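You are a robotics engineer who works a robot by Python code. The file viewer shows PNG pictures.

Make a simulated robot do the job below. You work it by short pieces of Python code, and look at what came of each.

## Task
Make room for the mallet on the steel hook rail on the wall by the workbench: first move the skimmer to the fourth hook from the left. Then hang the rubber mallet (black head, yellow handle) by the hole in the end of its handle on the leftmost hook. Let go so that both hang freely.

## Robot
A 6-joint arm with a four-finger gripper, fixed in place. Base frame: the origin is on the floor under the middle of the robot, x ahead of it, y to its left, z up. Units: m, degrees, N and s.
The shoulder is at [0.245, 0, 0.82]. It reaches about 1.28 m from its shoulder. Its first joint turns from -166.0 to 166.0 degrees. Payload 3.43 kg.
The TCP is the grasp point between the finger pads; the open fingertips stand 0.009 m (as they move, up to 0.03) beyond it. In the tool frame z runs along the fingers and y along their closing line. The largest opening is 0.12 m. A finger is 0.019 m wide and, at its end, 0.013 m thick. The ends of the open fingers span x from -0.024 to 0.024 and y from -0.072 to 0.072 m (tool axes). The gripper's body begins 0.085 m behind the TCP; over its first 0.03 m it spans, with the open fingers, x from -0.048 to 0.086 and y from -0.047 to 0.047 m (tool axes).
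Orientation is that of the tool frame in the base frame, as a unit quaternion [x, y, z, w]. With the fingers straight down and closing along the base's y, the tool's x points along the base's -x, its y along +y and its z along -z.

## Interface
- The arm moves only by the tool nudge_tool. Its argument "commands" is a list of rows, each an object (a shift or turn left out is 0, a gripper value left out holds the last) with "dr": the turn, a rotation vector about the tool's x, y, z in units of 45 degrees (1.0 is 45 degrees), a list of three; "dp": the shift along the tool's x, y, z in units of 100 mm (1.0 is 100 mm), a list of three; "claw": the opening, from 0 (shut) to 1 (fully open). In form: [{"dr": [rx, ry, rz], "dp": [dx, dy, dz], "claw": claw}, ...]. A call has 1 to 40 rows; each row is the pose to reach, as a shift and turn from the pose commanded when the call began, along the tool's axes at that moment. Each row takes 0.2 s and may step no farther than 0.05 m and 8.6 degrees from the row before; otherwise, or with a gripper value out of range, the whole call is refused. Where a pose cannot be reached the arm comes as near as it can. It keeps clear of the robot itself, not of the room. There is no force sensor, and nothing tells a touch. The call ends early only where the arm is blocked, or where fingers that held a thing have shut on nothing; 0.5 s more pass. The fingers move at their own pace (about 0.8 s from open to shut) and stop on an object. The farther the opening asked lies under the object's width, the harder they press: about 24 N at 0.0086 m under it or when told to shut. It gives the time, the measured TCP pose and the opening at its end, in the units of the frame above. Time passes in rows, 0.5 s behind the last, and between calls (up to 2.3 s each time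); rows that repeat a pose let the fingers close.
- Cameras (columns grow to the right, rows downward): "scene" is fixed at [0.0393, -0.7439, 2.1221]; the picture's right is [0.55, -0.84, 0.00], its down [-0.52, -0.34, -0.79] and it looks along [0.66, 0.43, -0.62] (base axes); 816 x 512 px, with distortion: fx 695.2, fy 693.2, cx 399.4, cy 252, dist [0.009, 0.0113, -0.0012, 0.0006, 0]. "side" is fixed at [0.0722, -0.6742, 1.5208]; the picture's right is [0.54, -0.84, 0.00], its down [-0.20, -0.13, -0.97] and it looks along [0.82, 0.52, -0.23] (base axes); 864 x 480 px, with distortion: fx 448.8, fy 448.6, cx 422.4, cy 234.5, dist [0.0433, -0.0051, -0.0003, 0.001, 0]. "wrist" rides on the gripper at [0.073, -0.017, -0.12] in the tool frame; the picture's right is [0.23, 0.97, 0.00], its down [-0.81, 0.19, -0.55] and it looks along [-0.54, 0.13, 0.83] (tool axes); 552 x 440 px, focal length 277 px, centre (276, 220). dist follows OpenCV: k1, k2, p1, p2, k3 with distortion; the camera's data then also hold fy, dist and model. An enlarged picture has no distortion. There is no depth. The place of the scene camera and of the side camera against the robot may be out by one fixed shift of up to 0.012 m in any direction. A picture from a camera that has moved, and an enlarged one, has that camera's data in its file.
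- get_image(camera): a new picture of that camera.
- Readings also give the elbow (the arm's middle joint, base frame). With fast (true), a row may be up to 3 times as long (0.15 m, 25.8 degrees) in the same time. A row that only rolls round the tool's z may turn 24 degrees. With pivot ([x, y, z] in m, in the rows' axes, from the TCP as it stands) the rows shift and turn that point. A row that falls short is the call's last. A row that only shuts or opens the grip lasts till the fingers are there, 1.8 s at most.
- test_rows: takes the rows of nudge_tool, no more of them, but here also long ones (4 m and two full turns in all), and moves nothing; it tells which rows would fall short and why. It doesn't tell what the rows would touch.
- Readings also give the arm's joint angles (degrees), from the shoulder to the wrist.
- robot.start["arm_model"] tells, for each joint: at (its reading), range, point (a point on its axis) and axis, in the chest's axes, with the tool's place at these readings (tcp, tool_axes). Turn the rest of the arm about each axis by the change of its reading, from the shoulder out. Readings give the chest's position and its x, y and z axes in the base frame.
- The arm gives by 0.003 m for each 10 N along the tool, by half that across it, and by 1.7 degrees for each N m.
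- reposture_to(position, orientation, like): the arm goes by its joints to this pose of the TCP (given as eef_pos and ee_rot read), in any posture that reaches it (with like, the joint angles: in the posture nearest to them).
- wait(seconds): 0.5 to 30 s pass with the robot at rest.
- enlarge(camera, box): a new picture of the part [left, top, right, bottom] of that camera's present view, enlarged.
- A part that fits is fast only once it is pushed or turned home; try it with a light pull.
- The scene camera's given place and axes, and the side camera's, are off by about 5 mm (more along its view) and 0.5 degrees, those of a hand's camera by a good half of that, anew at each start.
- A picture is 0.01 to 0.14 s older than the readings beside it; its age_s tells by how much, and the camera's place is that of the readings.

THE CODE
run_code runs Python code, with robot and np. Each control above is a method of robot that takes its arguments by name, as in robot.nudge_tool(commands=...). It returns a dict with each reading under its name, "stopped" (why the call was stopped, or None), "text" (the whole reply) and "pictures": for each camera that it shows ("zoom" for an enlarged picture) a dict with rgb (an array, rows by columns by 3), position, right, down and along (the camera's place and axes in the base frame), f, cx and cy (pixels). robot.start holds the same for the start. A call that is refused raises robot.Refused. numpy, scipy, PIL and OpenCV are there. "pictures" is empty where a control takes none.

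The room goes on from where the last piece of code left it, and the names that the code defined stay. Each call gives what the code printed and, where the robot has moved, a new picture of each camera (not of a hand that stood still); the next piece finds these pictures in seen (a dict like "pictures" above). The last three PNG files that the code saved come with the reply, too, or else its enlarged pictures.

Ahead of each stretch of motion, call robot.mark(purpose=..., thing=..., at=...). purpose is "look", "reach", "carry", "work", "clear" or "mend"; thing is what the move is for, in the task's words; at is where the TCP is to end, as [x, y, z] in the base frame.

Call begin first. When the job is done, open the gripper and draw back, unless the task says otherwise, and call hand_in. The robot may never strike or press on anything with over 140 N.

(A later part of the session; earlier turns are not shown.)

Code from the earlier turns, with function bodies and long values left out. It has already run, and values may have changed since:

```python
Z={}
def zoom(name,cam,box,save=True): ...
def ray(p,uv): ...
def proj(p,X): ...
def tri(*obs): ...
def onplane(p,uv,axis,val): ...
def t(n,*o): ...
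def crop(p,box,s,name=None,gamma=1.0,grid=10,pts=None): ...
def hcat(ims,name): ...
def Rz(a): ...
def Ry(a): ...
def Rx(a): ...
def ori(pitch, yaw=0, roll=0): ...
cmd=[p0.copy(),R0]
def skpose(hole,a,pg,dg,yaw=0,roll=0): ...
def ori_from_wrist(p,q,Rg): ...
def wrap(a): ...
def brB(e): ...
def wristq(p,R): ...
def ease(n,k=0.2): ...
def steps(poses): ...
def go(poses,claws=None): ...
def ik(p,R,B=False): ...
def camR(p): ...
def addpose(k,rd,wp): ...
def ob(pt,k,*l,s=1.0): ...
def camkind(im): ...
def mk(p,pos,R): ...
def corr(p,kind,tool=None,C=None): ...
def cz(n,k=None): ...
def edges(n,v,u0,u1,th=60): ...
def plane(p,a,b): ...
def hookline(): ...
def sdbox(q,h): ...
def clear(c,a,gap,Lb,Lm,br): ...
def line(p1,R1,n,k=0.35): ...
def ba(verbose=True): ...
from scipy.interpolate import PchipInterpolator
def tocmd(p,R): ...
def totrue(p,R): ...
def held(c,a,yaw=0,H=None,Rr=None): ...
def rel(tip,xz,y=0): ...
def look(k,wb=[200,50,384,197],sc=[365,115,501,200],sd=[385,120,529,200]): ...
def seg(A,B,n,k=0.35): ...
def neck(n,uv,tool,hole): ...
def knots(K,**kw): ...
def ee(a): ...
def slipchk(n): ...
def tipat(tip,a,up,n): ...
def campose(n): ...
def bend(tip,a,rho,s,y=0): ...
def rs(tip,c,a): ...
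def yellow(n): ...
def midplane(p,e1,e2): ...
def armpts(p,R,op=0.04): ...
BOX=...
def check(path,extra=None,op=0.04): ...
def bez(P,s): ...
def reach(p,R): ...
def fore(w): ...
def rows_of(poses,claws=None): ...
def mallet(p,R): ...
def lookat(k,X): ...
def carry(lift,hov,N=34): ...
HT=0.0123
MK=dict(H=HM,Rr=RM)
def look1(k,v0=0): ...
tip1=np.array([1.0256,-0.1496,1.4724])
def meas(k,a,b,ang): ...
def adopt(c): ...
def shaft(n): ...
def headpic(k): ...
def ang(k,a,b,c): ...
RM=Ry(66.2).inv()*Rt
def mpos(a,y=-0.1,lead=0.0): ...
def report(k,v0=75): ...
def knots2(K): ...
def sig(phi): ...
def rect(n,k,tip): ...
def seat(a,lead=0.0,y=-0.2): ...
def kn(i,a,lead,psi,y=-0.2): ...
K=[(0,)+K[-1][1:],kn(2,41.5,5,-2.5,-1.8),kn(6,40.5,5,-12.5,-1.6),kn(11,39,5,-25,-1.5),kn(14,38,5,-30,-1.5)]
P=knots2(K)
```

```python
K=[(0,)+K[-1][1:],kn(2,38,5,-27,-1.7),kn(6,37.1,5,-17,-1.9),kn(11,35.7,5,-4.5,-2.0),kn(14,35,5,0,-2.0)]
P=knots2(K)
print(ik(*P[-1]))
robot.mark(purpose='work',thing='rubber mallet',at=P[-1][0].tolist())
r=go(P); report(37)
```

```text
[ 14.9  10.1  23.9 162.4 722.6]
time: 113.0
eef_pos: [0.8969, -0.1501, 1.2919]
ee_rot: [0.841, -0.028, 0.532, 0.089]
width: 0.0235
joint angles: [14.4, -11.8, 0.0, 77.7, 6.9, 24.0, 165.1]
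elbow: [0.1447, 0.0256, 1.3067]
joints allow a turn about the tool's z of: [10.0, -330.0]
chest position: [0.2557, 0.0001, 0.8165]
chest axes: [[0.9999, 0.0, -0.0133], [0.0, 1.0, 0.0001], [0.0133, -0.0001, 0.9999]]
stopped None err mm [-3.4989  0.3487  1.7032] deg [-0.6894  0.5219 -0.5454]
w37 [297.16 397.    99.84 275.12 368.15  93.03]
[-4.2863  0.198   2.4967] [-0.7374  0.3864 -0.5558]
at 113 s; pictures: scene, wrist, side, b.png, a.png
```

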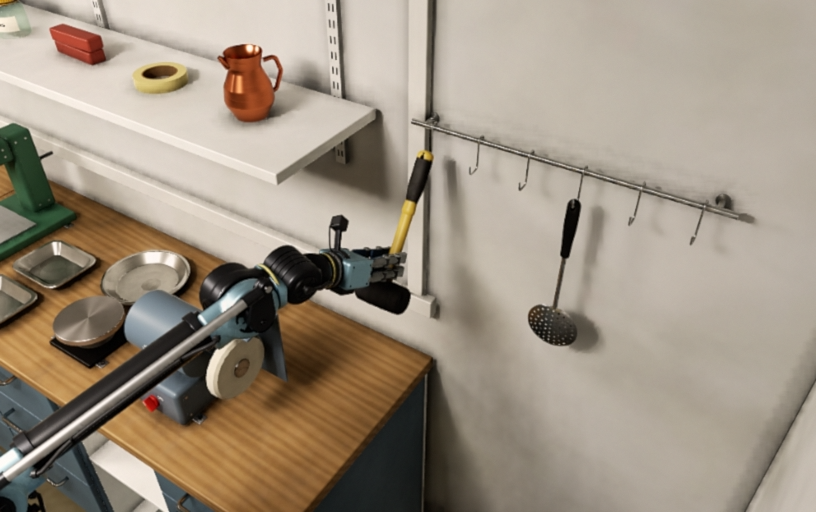

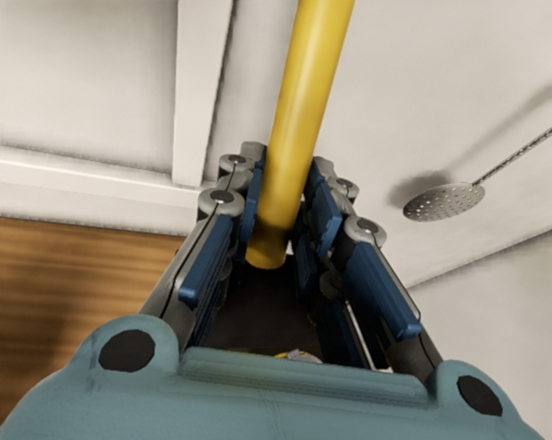

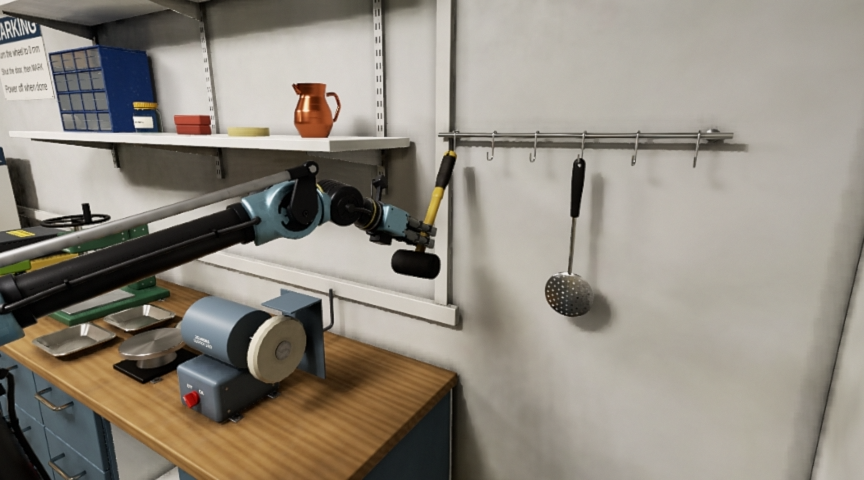

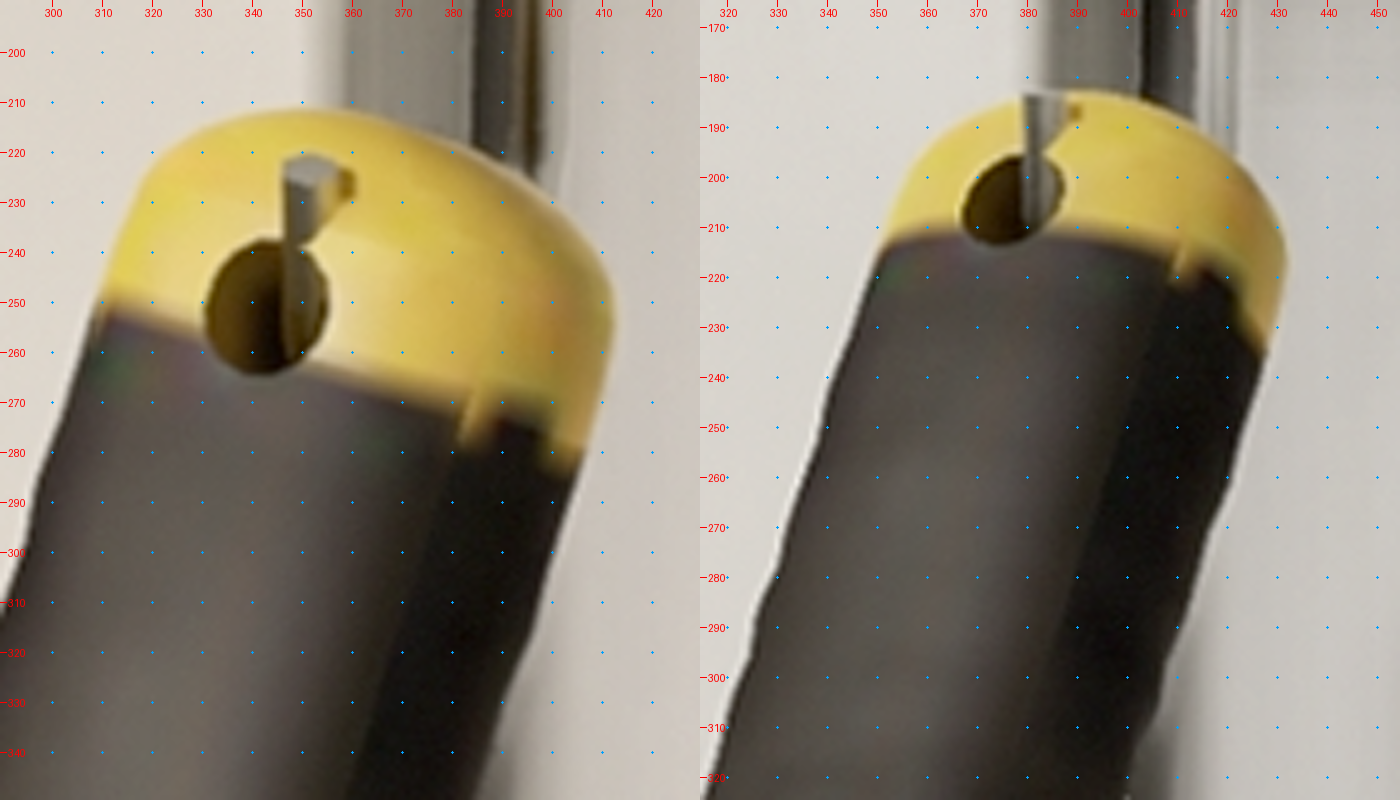

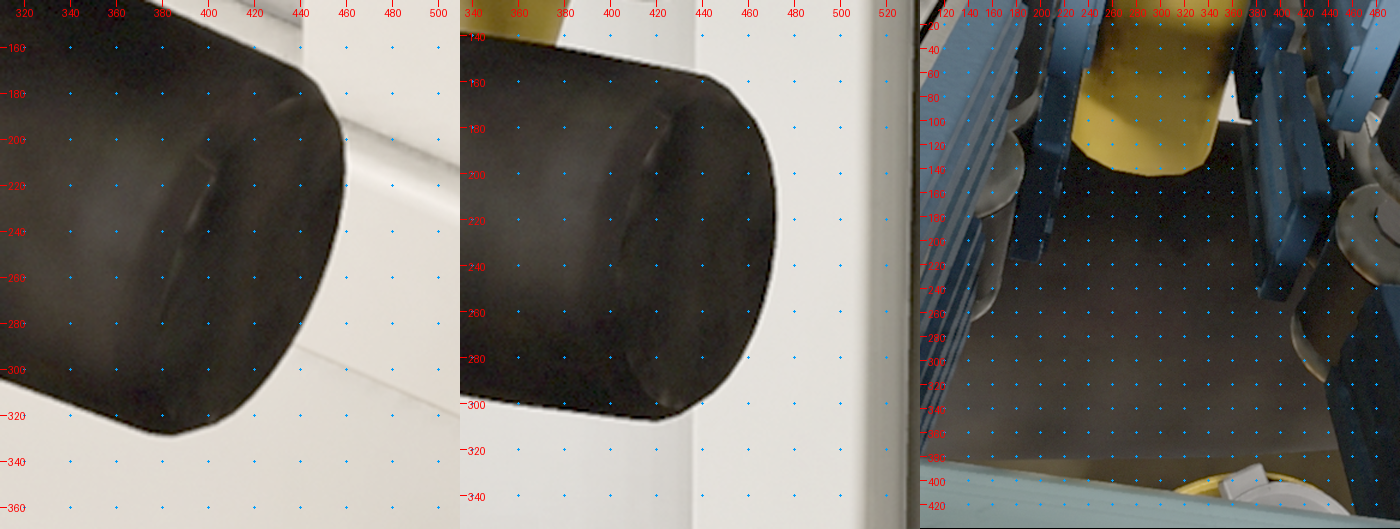

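```python
c37=meas(37,(342.7,251),(377.2,204.5),35.7)
K=[(0,)+K[-1][1:],kn(2,34.8,5,-2.5,-1.8),kn(6,33.3,5,-12,-1.6),kn(11,30,5,-23,-1.5),kn(14,28,4.8,-27,-1.5)]
P=knots2(K)
print(ik(*P[-1]))
robot.mark(purpose='work',thing='rubber mallet',at=P[-1][0].tolist())
r=go(P); report(38)
```

```text
mid [  5.9   0.6 -15.6] [0.1, 0.1] aim [ 10.7  -2.  -18.5] rho 3.0 s 0.6 y 0.6
[ 28.3  59.7  28.3  87.6 734.4]
time: 116.1
eef_pos: [0.9307, -0.246, 1.2938]
ee_rot: [0.77, 0.178, 0.587, 0.174]
width: 0.0235
joint angles: [28.1, -5.6, 0.0, 83.7, 59.6, 28.0, 87.8]
elbow: [0.2028, 0.0229, 1.318]
joints allow a turn about the tool's z of: [80.0, -260.0]
chest position: [0.2557, 0.0002, 0.8164]
chest axes: [[0.9999, 0.0, -0.0134], [0.0, 1.0, 0.0], [0.0134, 0.0, 0.9999]]
stopped None err mm [-2.9696  0.528   0.2716] deg [ 0.1144 -0.142  -0.1827]
w38 [300.17 398.88  98.71 277.31 369.47  92.16]
[-3.1339  1.4323  1.0364] [ 0.0635 -0.0793 -0.1851]
at 116 s; pictures: scene, wrist, side, b.png, a.png
```

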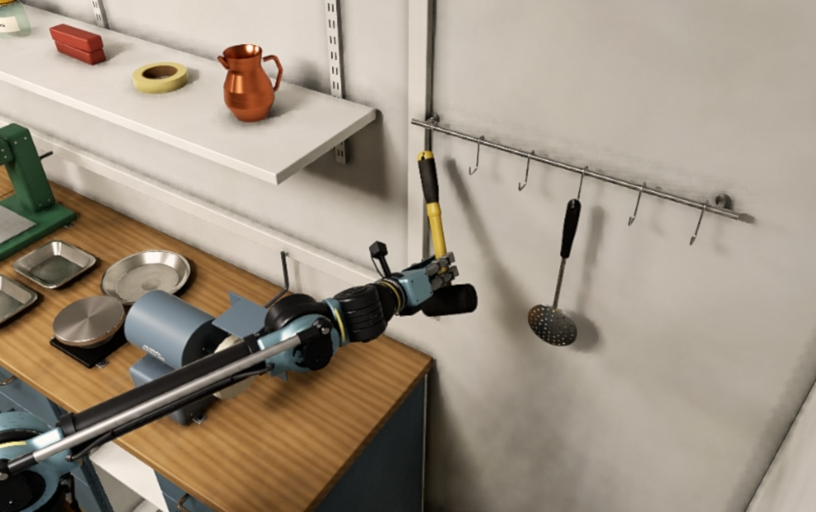

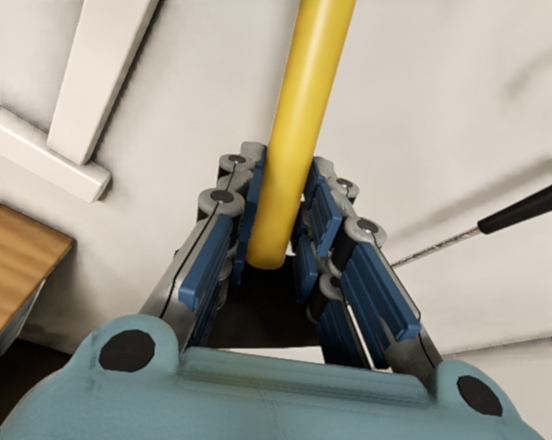

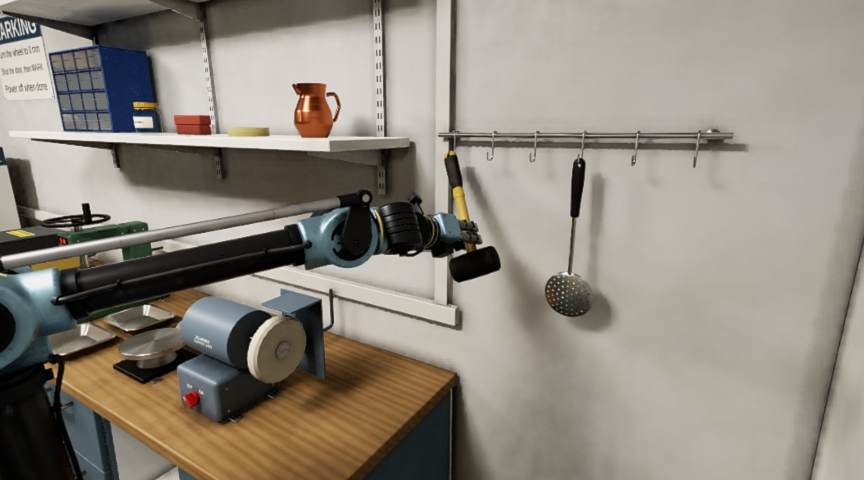

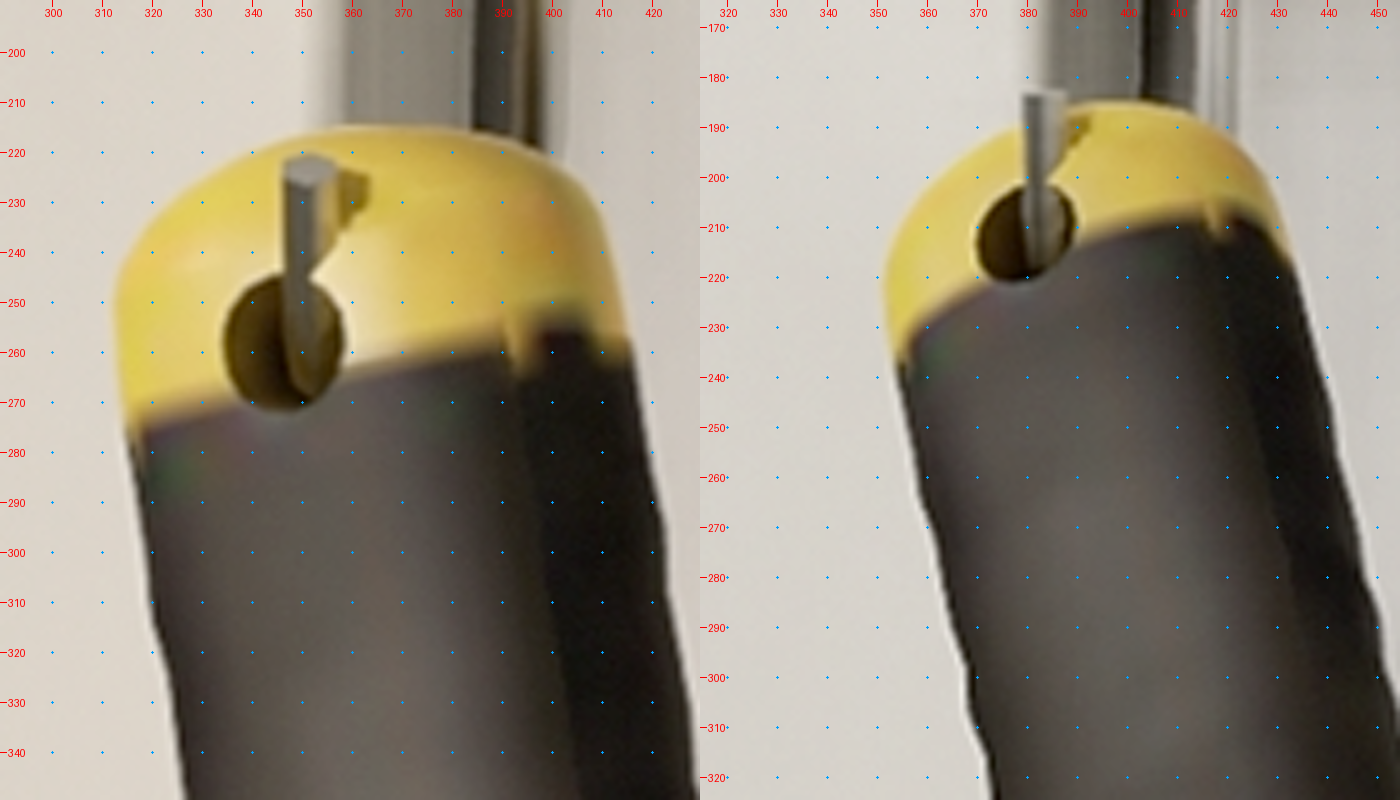

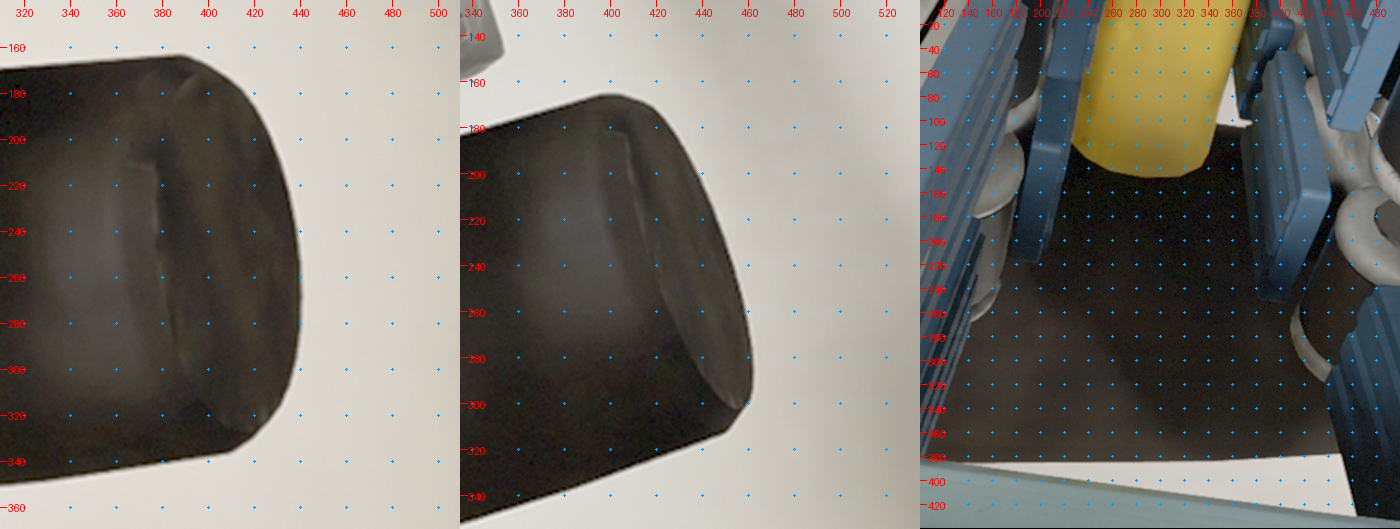

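```python
c38=meas(38,(346.2,258),(379.8,211),28.5)
ang(38,(409,248),(432,240),c38)
pt,Rt=totrue(*cmd);O=Rt*RM.inv();print(O.as_euler('YXZ',degrees=True),(MK['Rr']*RM.inv()).as_rotvec(degrees=True))
f=tri((cz('sc38h'),(409,248)),(cz('sd38h'),(432,240)));print('face in mallet frame',(Ry(K[-1][1])*Rx(-27)).inv().apply(f[0]-c38))
print(K[-1],(K[-1][2]-tip1)*1000, BOX)
```

```text
mid [  7.4  -0.4 -16.8] [0.1, 0.1] aim [ 12.1  -1.5 -19. ] rho 3.5 s 2.1 y -0.4
angle 26.99 [0.1015 0.1689 0.1992] [0.4, 0.4]
[ 29.296 -27.      0.   ] [0. 0. 0.]
face in mallet frame [ 0.009  -0.0491 -0.2757]
(14, 29.296, array([ 1.0377, -0.1511,  1.4534]), -27) [ 12.0549  -1.5    -19.0056] {'guard': ([0.695, 0.059, 0.92], [0.793, 0.2, 1.132]), 'machine': ([0.58, 0.088, 0.85], [0.8, 0.45, 1.115]), 'table': ([0.47, -0.148, 0.0], [1.1, 2, 0.851]), 'shelf': ([0.772, -0.008, 1.478], [1.1, 1, 1.503]), 'wall': ([1.08, -2, 0], [1.3, 2, 3]), 'skimmer': ([1.025, -0.505, 1.1], [1.07, -0.395, 1.22]), 'hooks': ([1.023, -0.66, 1.45], [1.08, -0.147, 1.473]), 'rail': ([1.052, -0.7, 1.45], [1.08, -0.099, 1.52]), 'jug': ([0.8, 0.05, 1.5], [1.05, 0.3, 1.66])}
at 116 s; pictures: none, as the robot has not moved
```

```python
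def kf(i,a,xz,psi,lead=4.7,y=-1.3): return (i,a+0.27*lead,rel(tip1,xz,y)+Ry(a).apply([lead/1000,0,0]),psi)
K=[(0,)+K[-1][1:],kf(2,27,(8.2,-17.0),-26.3),kf(7,20,(10.6,-18.2),-20.5),kf(12,12,(12.8,-19.5),-13),kf(15,9,(13.4,-20.0),-10)]
P=knots2(K)
for p in P[::3]+[P[-1]]: print(ik(*p))
check([totrue(*p) for p in P])
print(robot.test_rows(commands=rows_of(P))['text'])
robot.mark(purpose='carry',thing='rubber mallet',at=P[-1][0].tolist())
r=go(P); report(39,90)
```

```text
[ 28.1  60.2  27.9  87.4 732.4]
[ 26.8  64.1  25.1  86.6 718.1]
[ 24.3  71.8  20.4  84.1 697.3]
[ 21.4  83.8  15.5  77.8 680. ]
[ 18.9  99.5  12.1  66.8 670.2]
[ 17.7 109.3  11.   59.2 667. ]
{'guard': (0.152, 'house', 14), 'machine': (0.179, 'house', 14), 'table': (0.153, 'upper', 0), 'shelf': (0.171, 'cam', 0), 'wall': (0.055, 'fing', 14), 'skimmer': (0.144, 'fing', 4), 'hooks': (0.14, 'fing', 0), 'rail': (0.154, 'fing', 0), 'jug': (0.233, 'cam', 8)}
every row is in reach
time: 119.5
eef_pos: [0.991, -0.1869, 1.247]
ee_rot: [0.688, 0.027, 0.714, 0.122]
width: 0.0235
joint angles: [17.7, -2.7, 0.0, 99.5, 109.6, 10.9, 59.0]
elbow: [0.2221, 0.0064, 1.3161]
joints allow a turn about the tool's z of: [110.0, -230.0]
chest position: [0.2558, 0.0002, 0.8164]
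chest axes: [[0.9999, 0.0, -0.0134], [0.0, 1.0, 0.0], [0.0134, 0.0, 0.9999]]
stopped None err mm [-2.5299 -0.1828  0.4205] deg [-0.065  -0.0516 -0.0893]
w39 [299.49 398.55  99.06 276.66 369.21  92.56]
[-4.2391  0.613   0.2179] [ 0.086   0.0185 -0.0468]
at 120 s; pictures: scene, wrist, side, b.png, a.png
```

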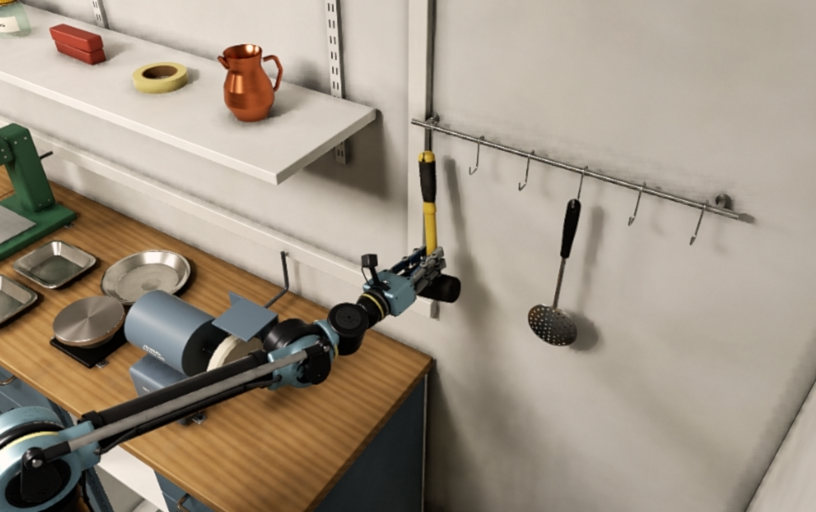

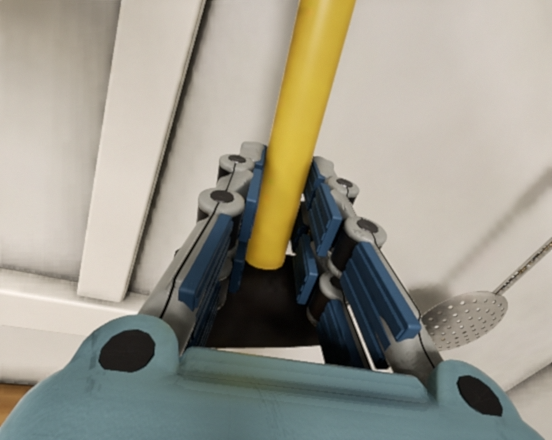

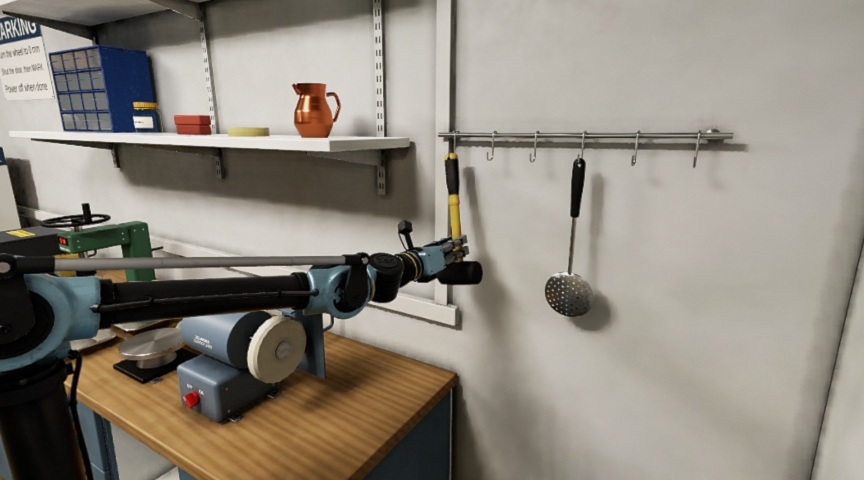

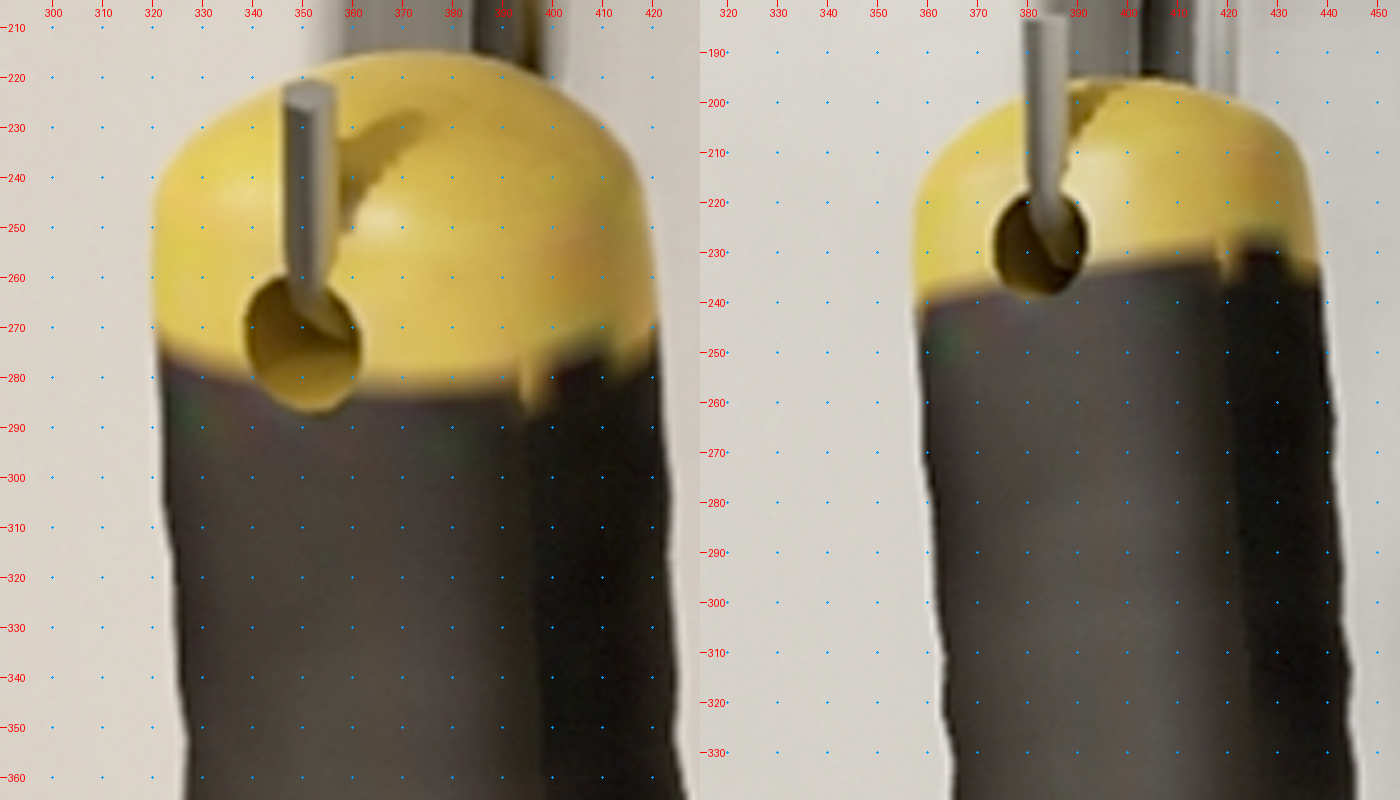

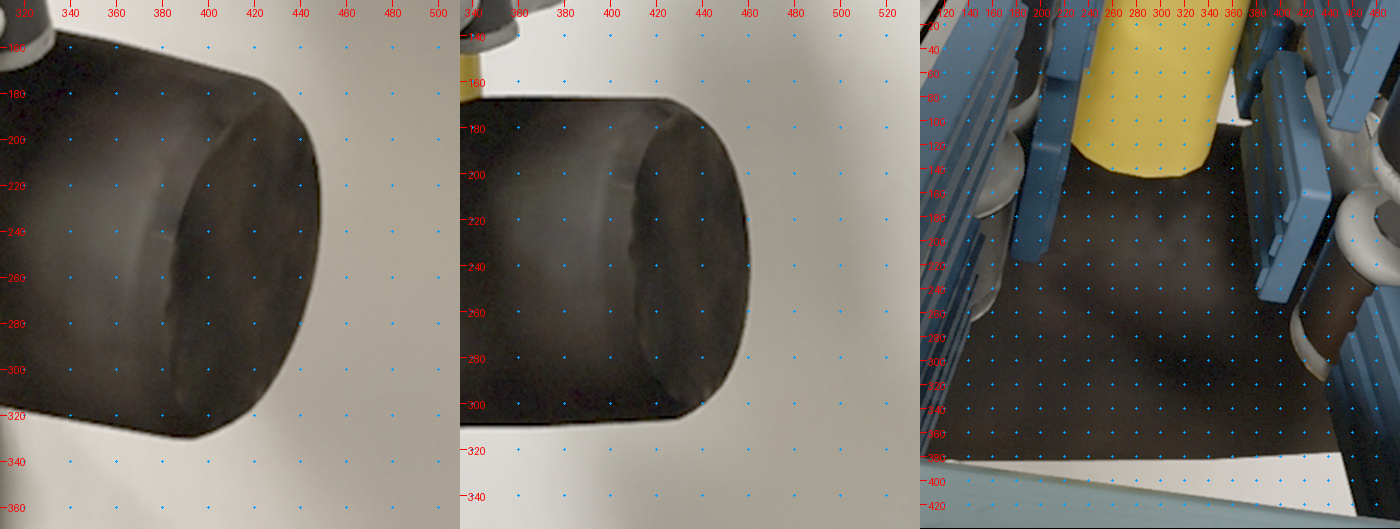

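```python
c39=meas(39,(350.2,273.3),(382.6,228.2),9)
f=tri((cz('sc39h'),(415.5,251)),(cz('sd39h'),(435,236)));print('face in mallet frame',(Ry(K[-1][1])*Rx(-10)).inv().apply(f[0]-c39),f[1])
for a,psi,yaw in [(0,-1,0),(0,-1,2),(0,-1,3),(0,0,3),(0.5,-1,2),(1,-2,0),(0,0,4)]:
    R=Rz(yaw)*Ry(a+1.27)*Rx(psi)*MK['Rr']; c=rel(tip1,(19.5,-21)); p,Rc=tocmd(c-R.apply(MK['H']),R)
    print(a,psi,yaw,ik(p,Rc),'back',ik(p+[-0.06,0,0],Rc),ik(p+[-0.12,0,0.0],Rc), Rc.apply([0,0,1]))
```

```text
mid [ 11.4  -0.3 -19.9] [0.1, 0.1] aim [ 18.   -1.3 -20.7] rho 6.4 s 5.2 y -0.3
face in mallet frame [ 0.0076 -0.0513 -0.2751] [0.0, 0.0]
0 -1 0 [ 12.2 166.8  11.5  12.  664. ] back [ 13.7 159.9  11.9  19.  616.7] [ 15.6 151.9  12.7  27.2 571.7] [ 0.9701 -0.1617  0.1812]
0 -1 2 [ 13.1 153.7  12.5  25.3 664.7] back [ 14.7 147.6  13.3  31.6 617.5] [ 16.8 140.9  14.5  38.5 572.8] [ 0.9751 -0.1278  0.1811]
0 -1 3 [ 13.6 148.1  13.2  31.1 665.1] back [ 15.2 142.4  14.2  36.9 618.1] [ 17.4 136.4  15.6  43.1 573.4] [ 0.9772 -0.1108  0.1811]
0 0 3 [ 13.1 150.1  12.7  29.9 664.5] back [ 14.7 144.4  13.6  35.9 617.4] [ 16.8 138.1  14.9  42.4 572.7] [ 0.9773 -0.1143  0.1783]
0.5 -1 2 [ 13.2 152.3  12.1  26.6 664.2] back [ 14.8 146.   12.9  33.  617.2] [ 16.9 139.2  14.2  40.  572.7] [ 0.9767 -0.1278  0.1727]
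1 -2 0 [ 12.7 161.7  10.9  16.  663.4] back [ 14.3 154.3  11.5  23.5 616.5] [ 16.3 146.1  12.5  31.9 572. ] [ 0.9732 -0.1582  0.167 ]
0 0 4 [ 13.6 144.8  13.5  35.4 665. ] back [ 15.3 139.6  14.6  40.8 618. ] [ 17.4 133.9  16.   46.7 573.4] [ 0.9792 -0.0973  0.1782]
at 120 s; pictures: none, as the robot has not moved
```

```python
print(HT)
def knots3(K):
    f=PchipInterpolator([k[0] for k in K],[[k[1],*k[2],k[3],k[4]] for k in K]);out=[]
    for v in f(np.arange(1,K[-1][0]+1)):
        R=Rz(v[5])*Ry(v[0])*Rx(v[4])*MK['Rr'];out.append(tocmd(v[1:4]-R.apply(MK['H']),R))
    return out
k0=K[-1]; kE=(1.6,rel(tip1,(19.6,-20.7),-1.3),-0.2,1.5)
K3=[(i,k0[1]+(kE[0]-k0[1])*s,k0[2]+(kE[1]-k0[2])*s,k0[3]+(kE[2]-k0[3])*s,kE[3]*s) for i,s in [(0,0),(2,0.13),(5,0.58),(8,0.96),(9,1)]]
P=knots3(K3)
for p in P: print(ik(*p))
check([totrue(*p) for p in P])
t=robot.test_rows(commands=rows_of(P))['text'];print(t)
if 'every row is in reach' in t:
    robot.mark(purpose='carry',thing='rubber mallet',at=P[-1][0].tolist())
    r=go(P); report(40,90)
```

```text
0.0123
[ 17.5 111.7  10.8  57.4 666.4]
[ 17.1 115.6  10.6  54.4 665.6]
[ 16.4 121.9  10.4  49.5 664.6]
[ 15.6 130.5  10.3  42.7 663.7]
[ 14.8 138.6  10.4  36.4 663.3]
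[ 14.  145.7  10.7  30.9 663.3]
[ 13.3 152.   11.1  26.2 663.6]
[ 12.9 155.8  11.5  23.3 664. ]
[ 12.7 157.4  11.6  22.2 664.2]
{'guard': (0.107, 'house', 8), 'machine': (0.138, 'house', 8), 'table': (0.153, 'upper', 0), 'shelf': (0.179, 'cam', 0), 'wall': (0.02, 'fing', 8), 'skimmer': (0.17, 'fing', 0), 'hooks': (0.172, 'fing', 0), 'rail': (0.176, 'fing', 0), 'jug': (0.233, 'cam', 0)}
every row is in reach
time: 122.5
eef_pos: [1.0224, -0.1508, 1.2397]
ee_rot: [0.641, -0.039, 0.764, 0.059]
width: 0.0235
joint angles: [12.7, 1.2, 0.0, 104.4, 156.6, 11.8, 23.0]
elbow: [0.2524, -0.0035, 1.3191]
joints allow a turn about the tool's z of: [150.0, -190.0]
chest position: [0.2559, 0.0002, 0.8164]
chest axes: [[0.9999, 0.0, -0.0135], [0.0, 1.0, 0.0], [0.0135, 0.0, 0.9999]]
stopped None err mm [-3.8199  0.3284  1.6431] deg [-0.0487 -0.0845  0.2172]
w40 [298.77 398.01  99.25 276.1  368.92  92.82]
[-3.872   0.3654  1.2497] [-0.0764  0.0057  0.0632]
at 122 s; pictures: scene, wrist, side, b.png, a.png
```

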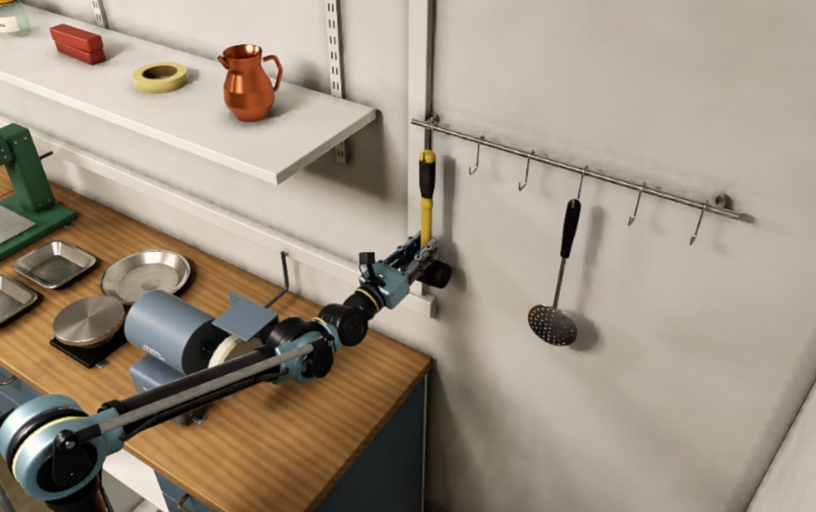

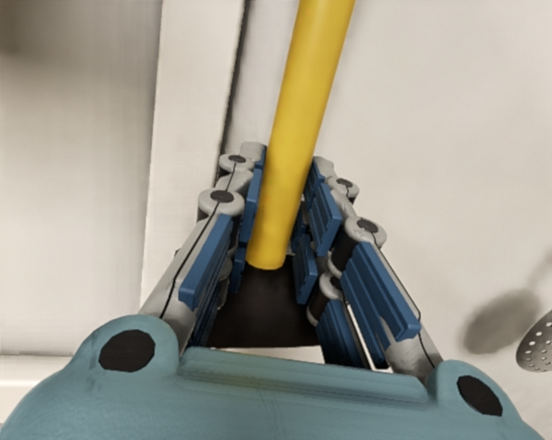

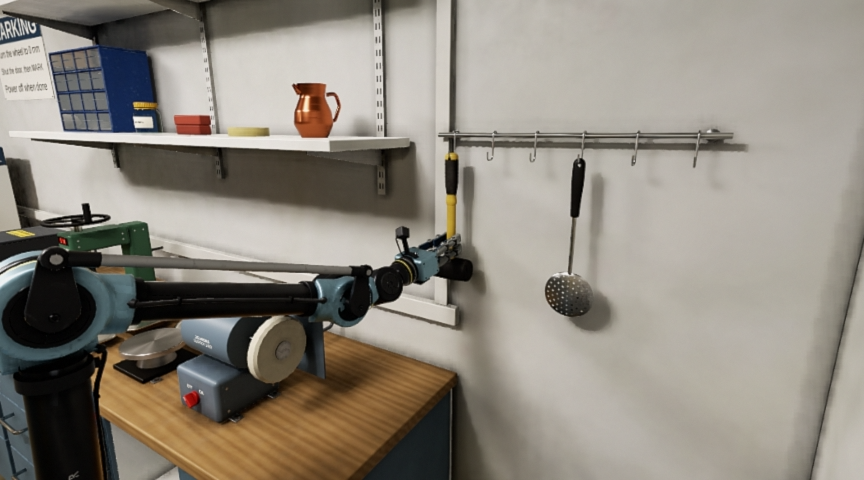

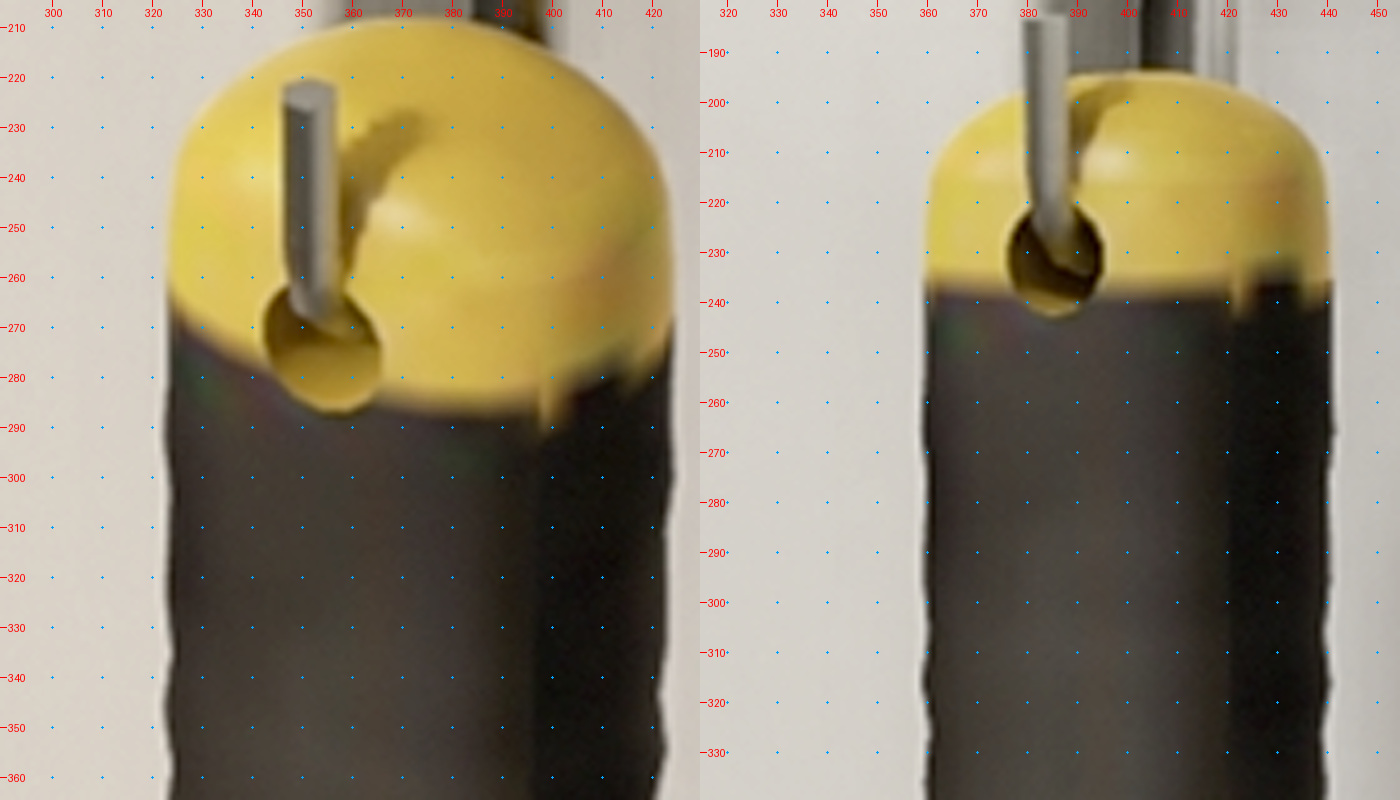

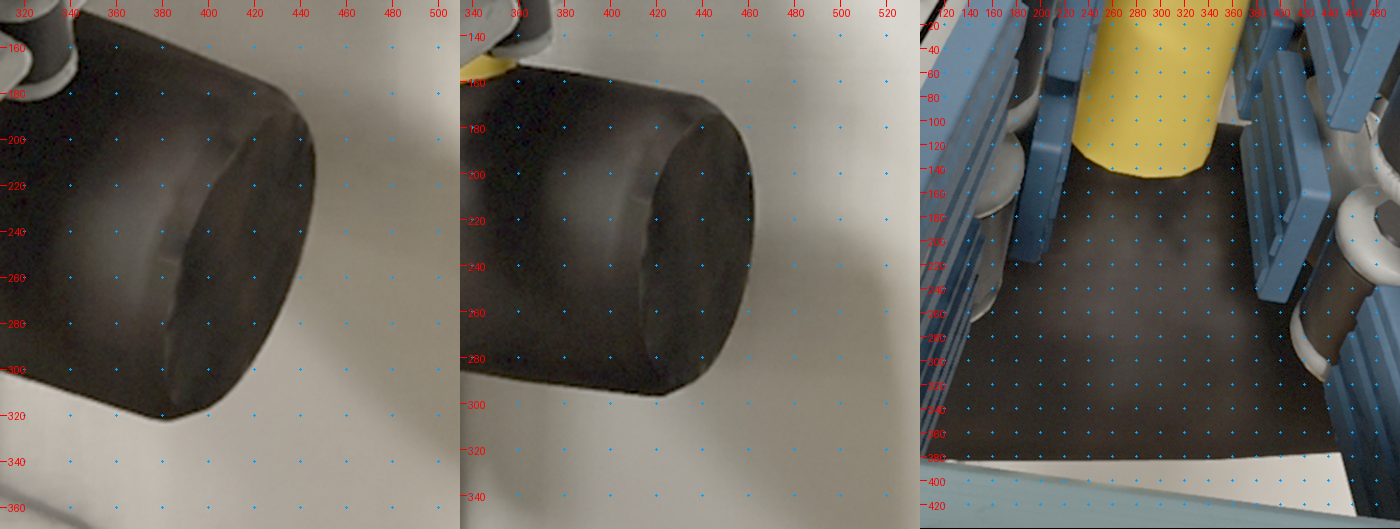

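```python
c40=meas(40,(354,274),(385.5,231.5),0)
f=tri((cz('sc40h'),(414,250)),(cz('sd40h'),(438,233)));print('face rel hole',f[0]-c40,f[1])
p_,R_=cmd[0].copy(),cmd[1]
u=R_.apply([0,0,1]);u[2]=0;u/=np.linalg.norm(u)
ds=[0,0,0,0.003,0.012,0.03,0.055,0.082,0.106,0.123,0.13]
cl=[0.26,0.34,0.42,0.45,0.45,0.45,0.6,0.8,1,1,1]
PW=[(p_-u*d+np.array([0,0,0.1*d]),R_) for d in ds]
for p in PW[::2]: print(ik(*p))
BOX['head']=([c40[0]-0.031,c40[1]-0.052,c40[2]-0.306],[c40[0]+0.031,c40[1]+0.052,c40[2]-0.246])
check([totrue(*p) for p in PW[:7]],op=0.055);check([totrue(*p) for p in PW[6:]],op=0.12)
print(robot.test_rows(commands=rows_of(PW,cl))['text'])
```

```text
mid [ 13.9   0.  -19.5] [0.1, 0.1] aim [ 19.6  -1.3 -20.7] rho 6.7 s 6.7 y 0.0
face rel hole [ 0.0016 -0.0525 -0.2759] [0.2, 0.2]
[ 12.7 157.4  11.6  22.2 664.2]
[ 12.7 157.4  11.6  22.2 664.2]
[ 12.8 157.   11.7  22.7 655.1]
[ 13.2 155.2  11.8  24.5 623.3]
[ 13.8 152.6  12.1  27.1 587.5]
[ 14.1 151.3  12.3  28.5 571.5]
{'guard': (0.107, 'house', 4), 'machine': (0.131, 'house', 6), 'table': (0.153, 'upper', 0), 'shelf': (0.174, 'cam', 6), 'wall': (0.019, 'fing', 2), 'skimmer': (0.194, 'fing', 2), 'hooks': (0.179, 'fing', 5), 'rail': (0.182, 'fing', 4), 'jug': (0.224, 'cam', 6), 'head': (0.005, 'fing', 2)}
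{'guard': (0.112, 'house', 0), 'machine': (0.125, 'house', 3), 'table': (0.153, 'upper', 0), 'shelf': (0.163, 'cam', 4), 'wall': (0.068, 'fing', 0), 'skimmer': (0.18, 'fing', 0), 'hooks': (0.181, 'fing', 0), 'rail': (0.186, 'fing', 0), 'jug': (0.216, 'cam', 4), 'head': (0.025, 'fing', 0)}
every row is in reach
at 122 s; pictures: scene, wrist, side
```

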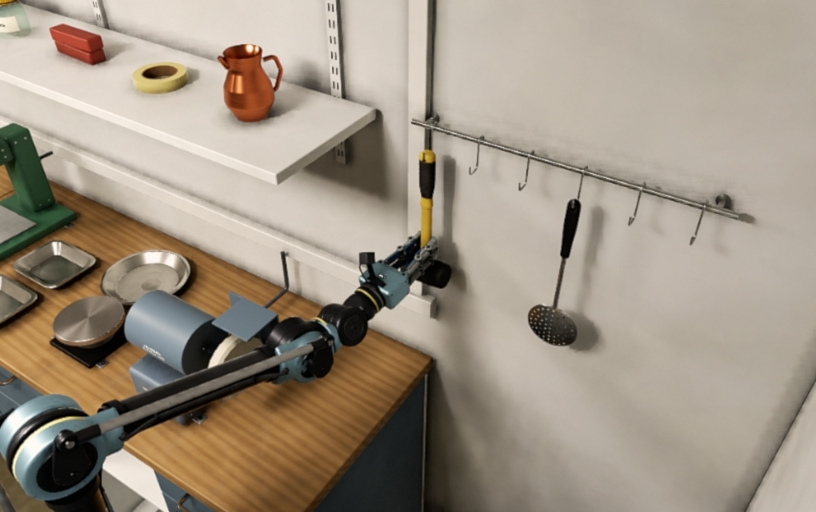

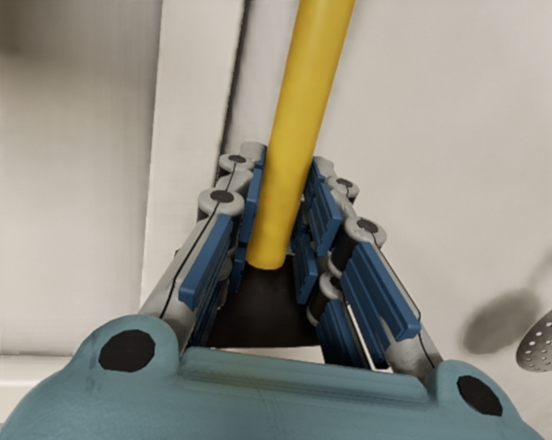

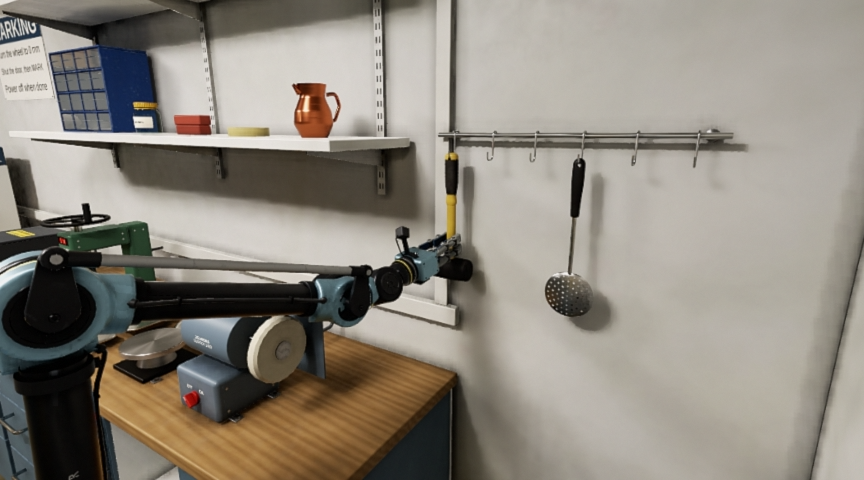

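```python
robot.mark(purpose='clear',thing='rubber mallet',at=PW[-1][0].tolist())
r=go(PW,cl)
look(41,wb=[130,0,440,247])
hcat([crop(Z['sc41'],(290,195,430,355),5,gamma=0.7,grid=10),crop(Z['sd41'],(315,165,455,325),5,gamma=0.7,grid=10)],'b')
zoom('fin_side','side',[400,110,760,330])
zoom('fin_scene','scene',[370,100,770,360])
```

```text
time: 125.7
eef_pos: [0.8944, -0.1326, 1.2525]
ee_rot: [0.641, -0.041, 0.764, 0.057]
width: 0.1201
joint angles: [14.0, -14.6, 0.0, 100.7, 151.1, 12.3, 28.9]
elbow: [0.1226, 0.0322, 1.3025]
joints allow a turn about the tool's z of: [150.0, -200.0]
chest position: [0.2557, 0.0002, 0.8165]
chest axes: [[0.9999, 0.0, -0.0133], [0.0, 1.0, 0.0], [0.0133, 0.0, 0.9999]]
stopped None err mm [-3.1236  0.1634  1.4431] deg [ 0.2735 -0.1076  0.2452]
at 126 s; pictures: scene, wrist, side, b.png, fin_side.png, fin_scene.png
```

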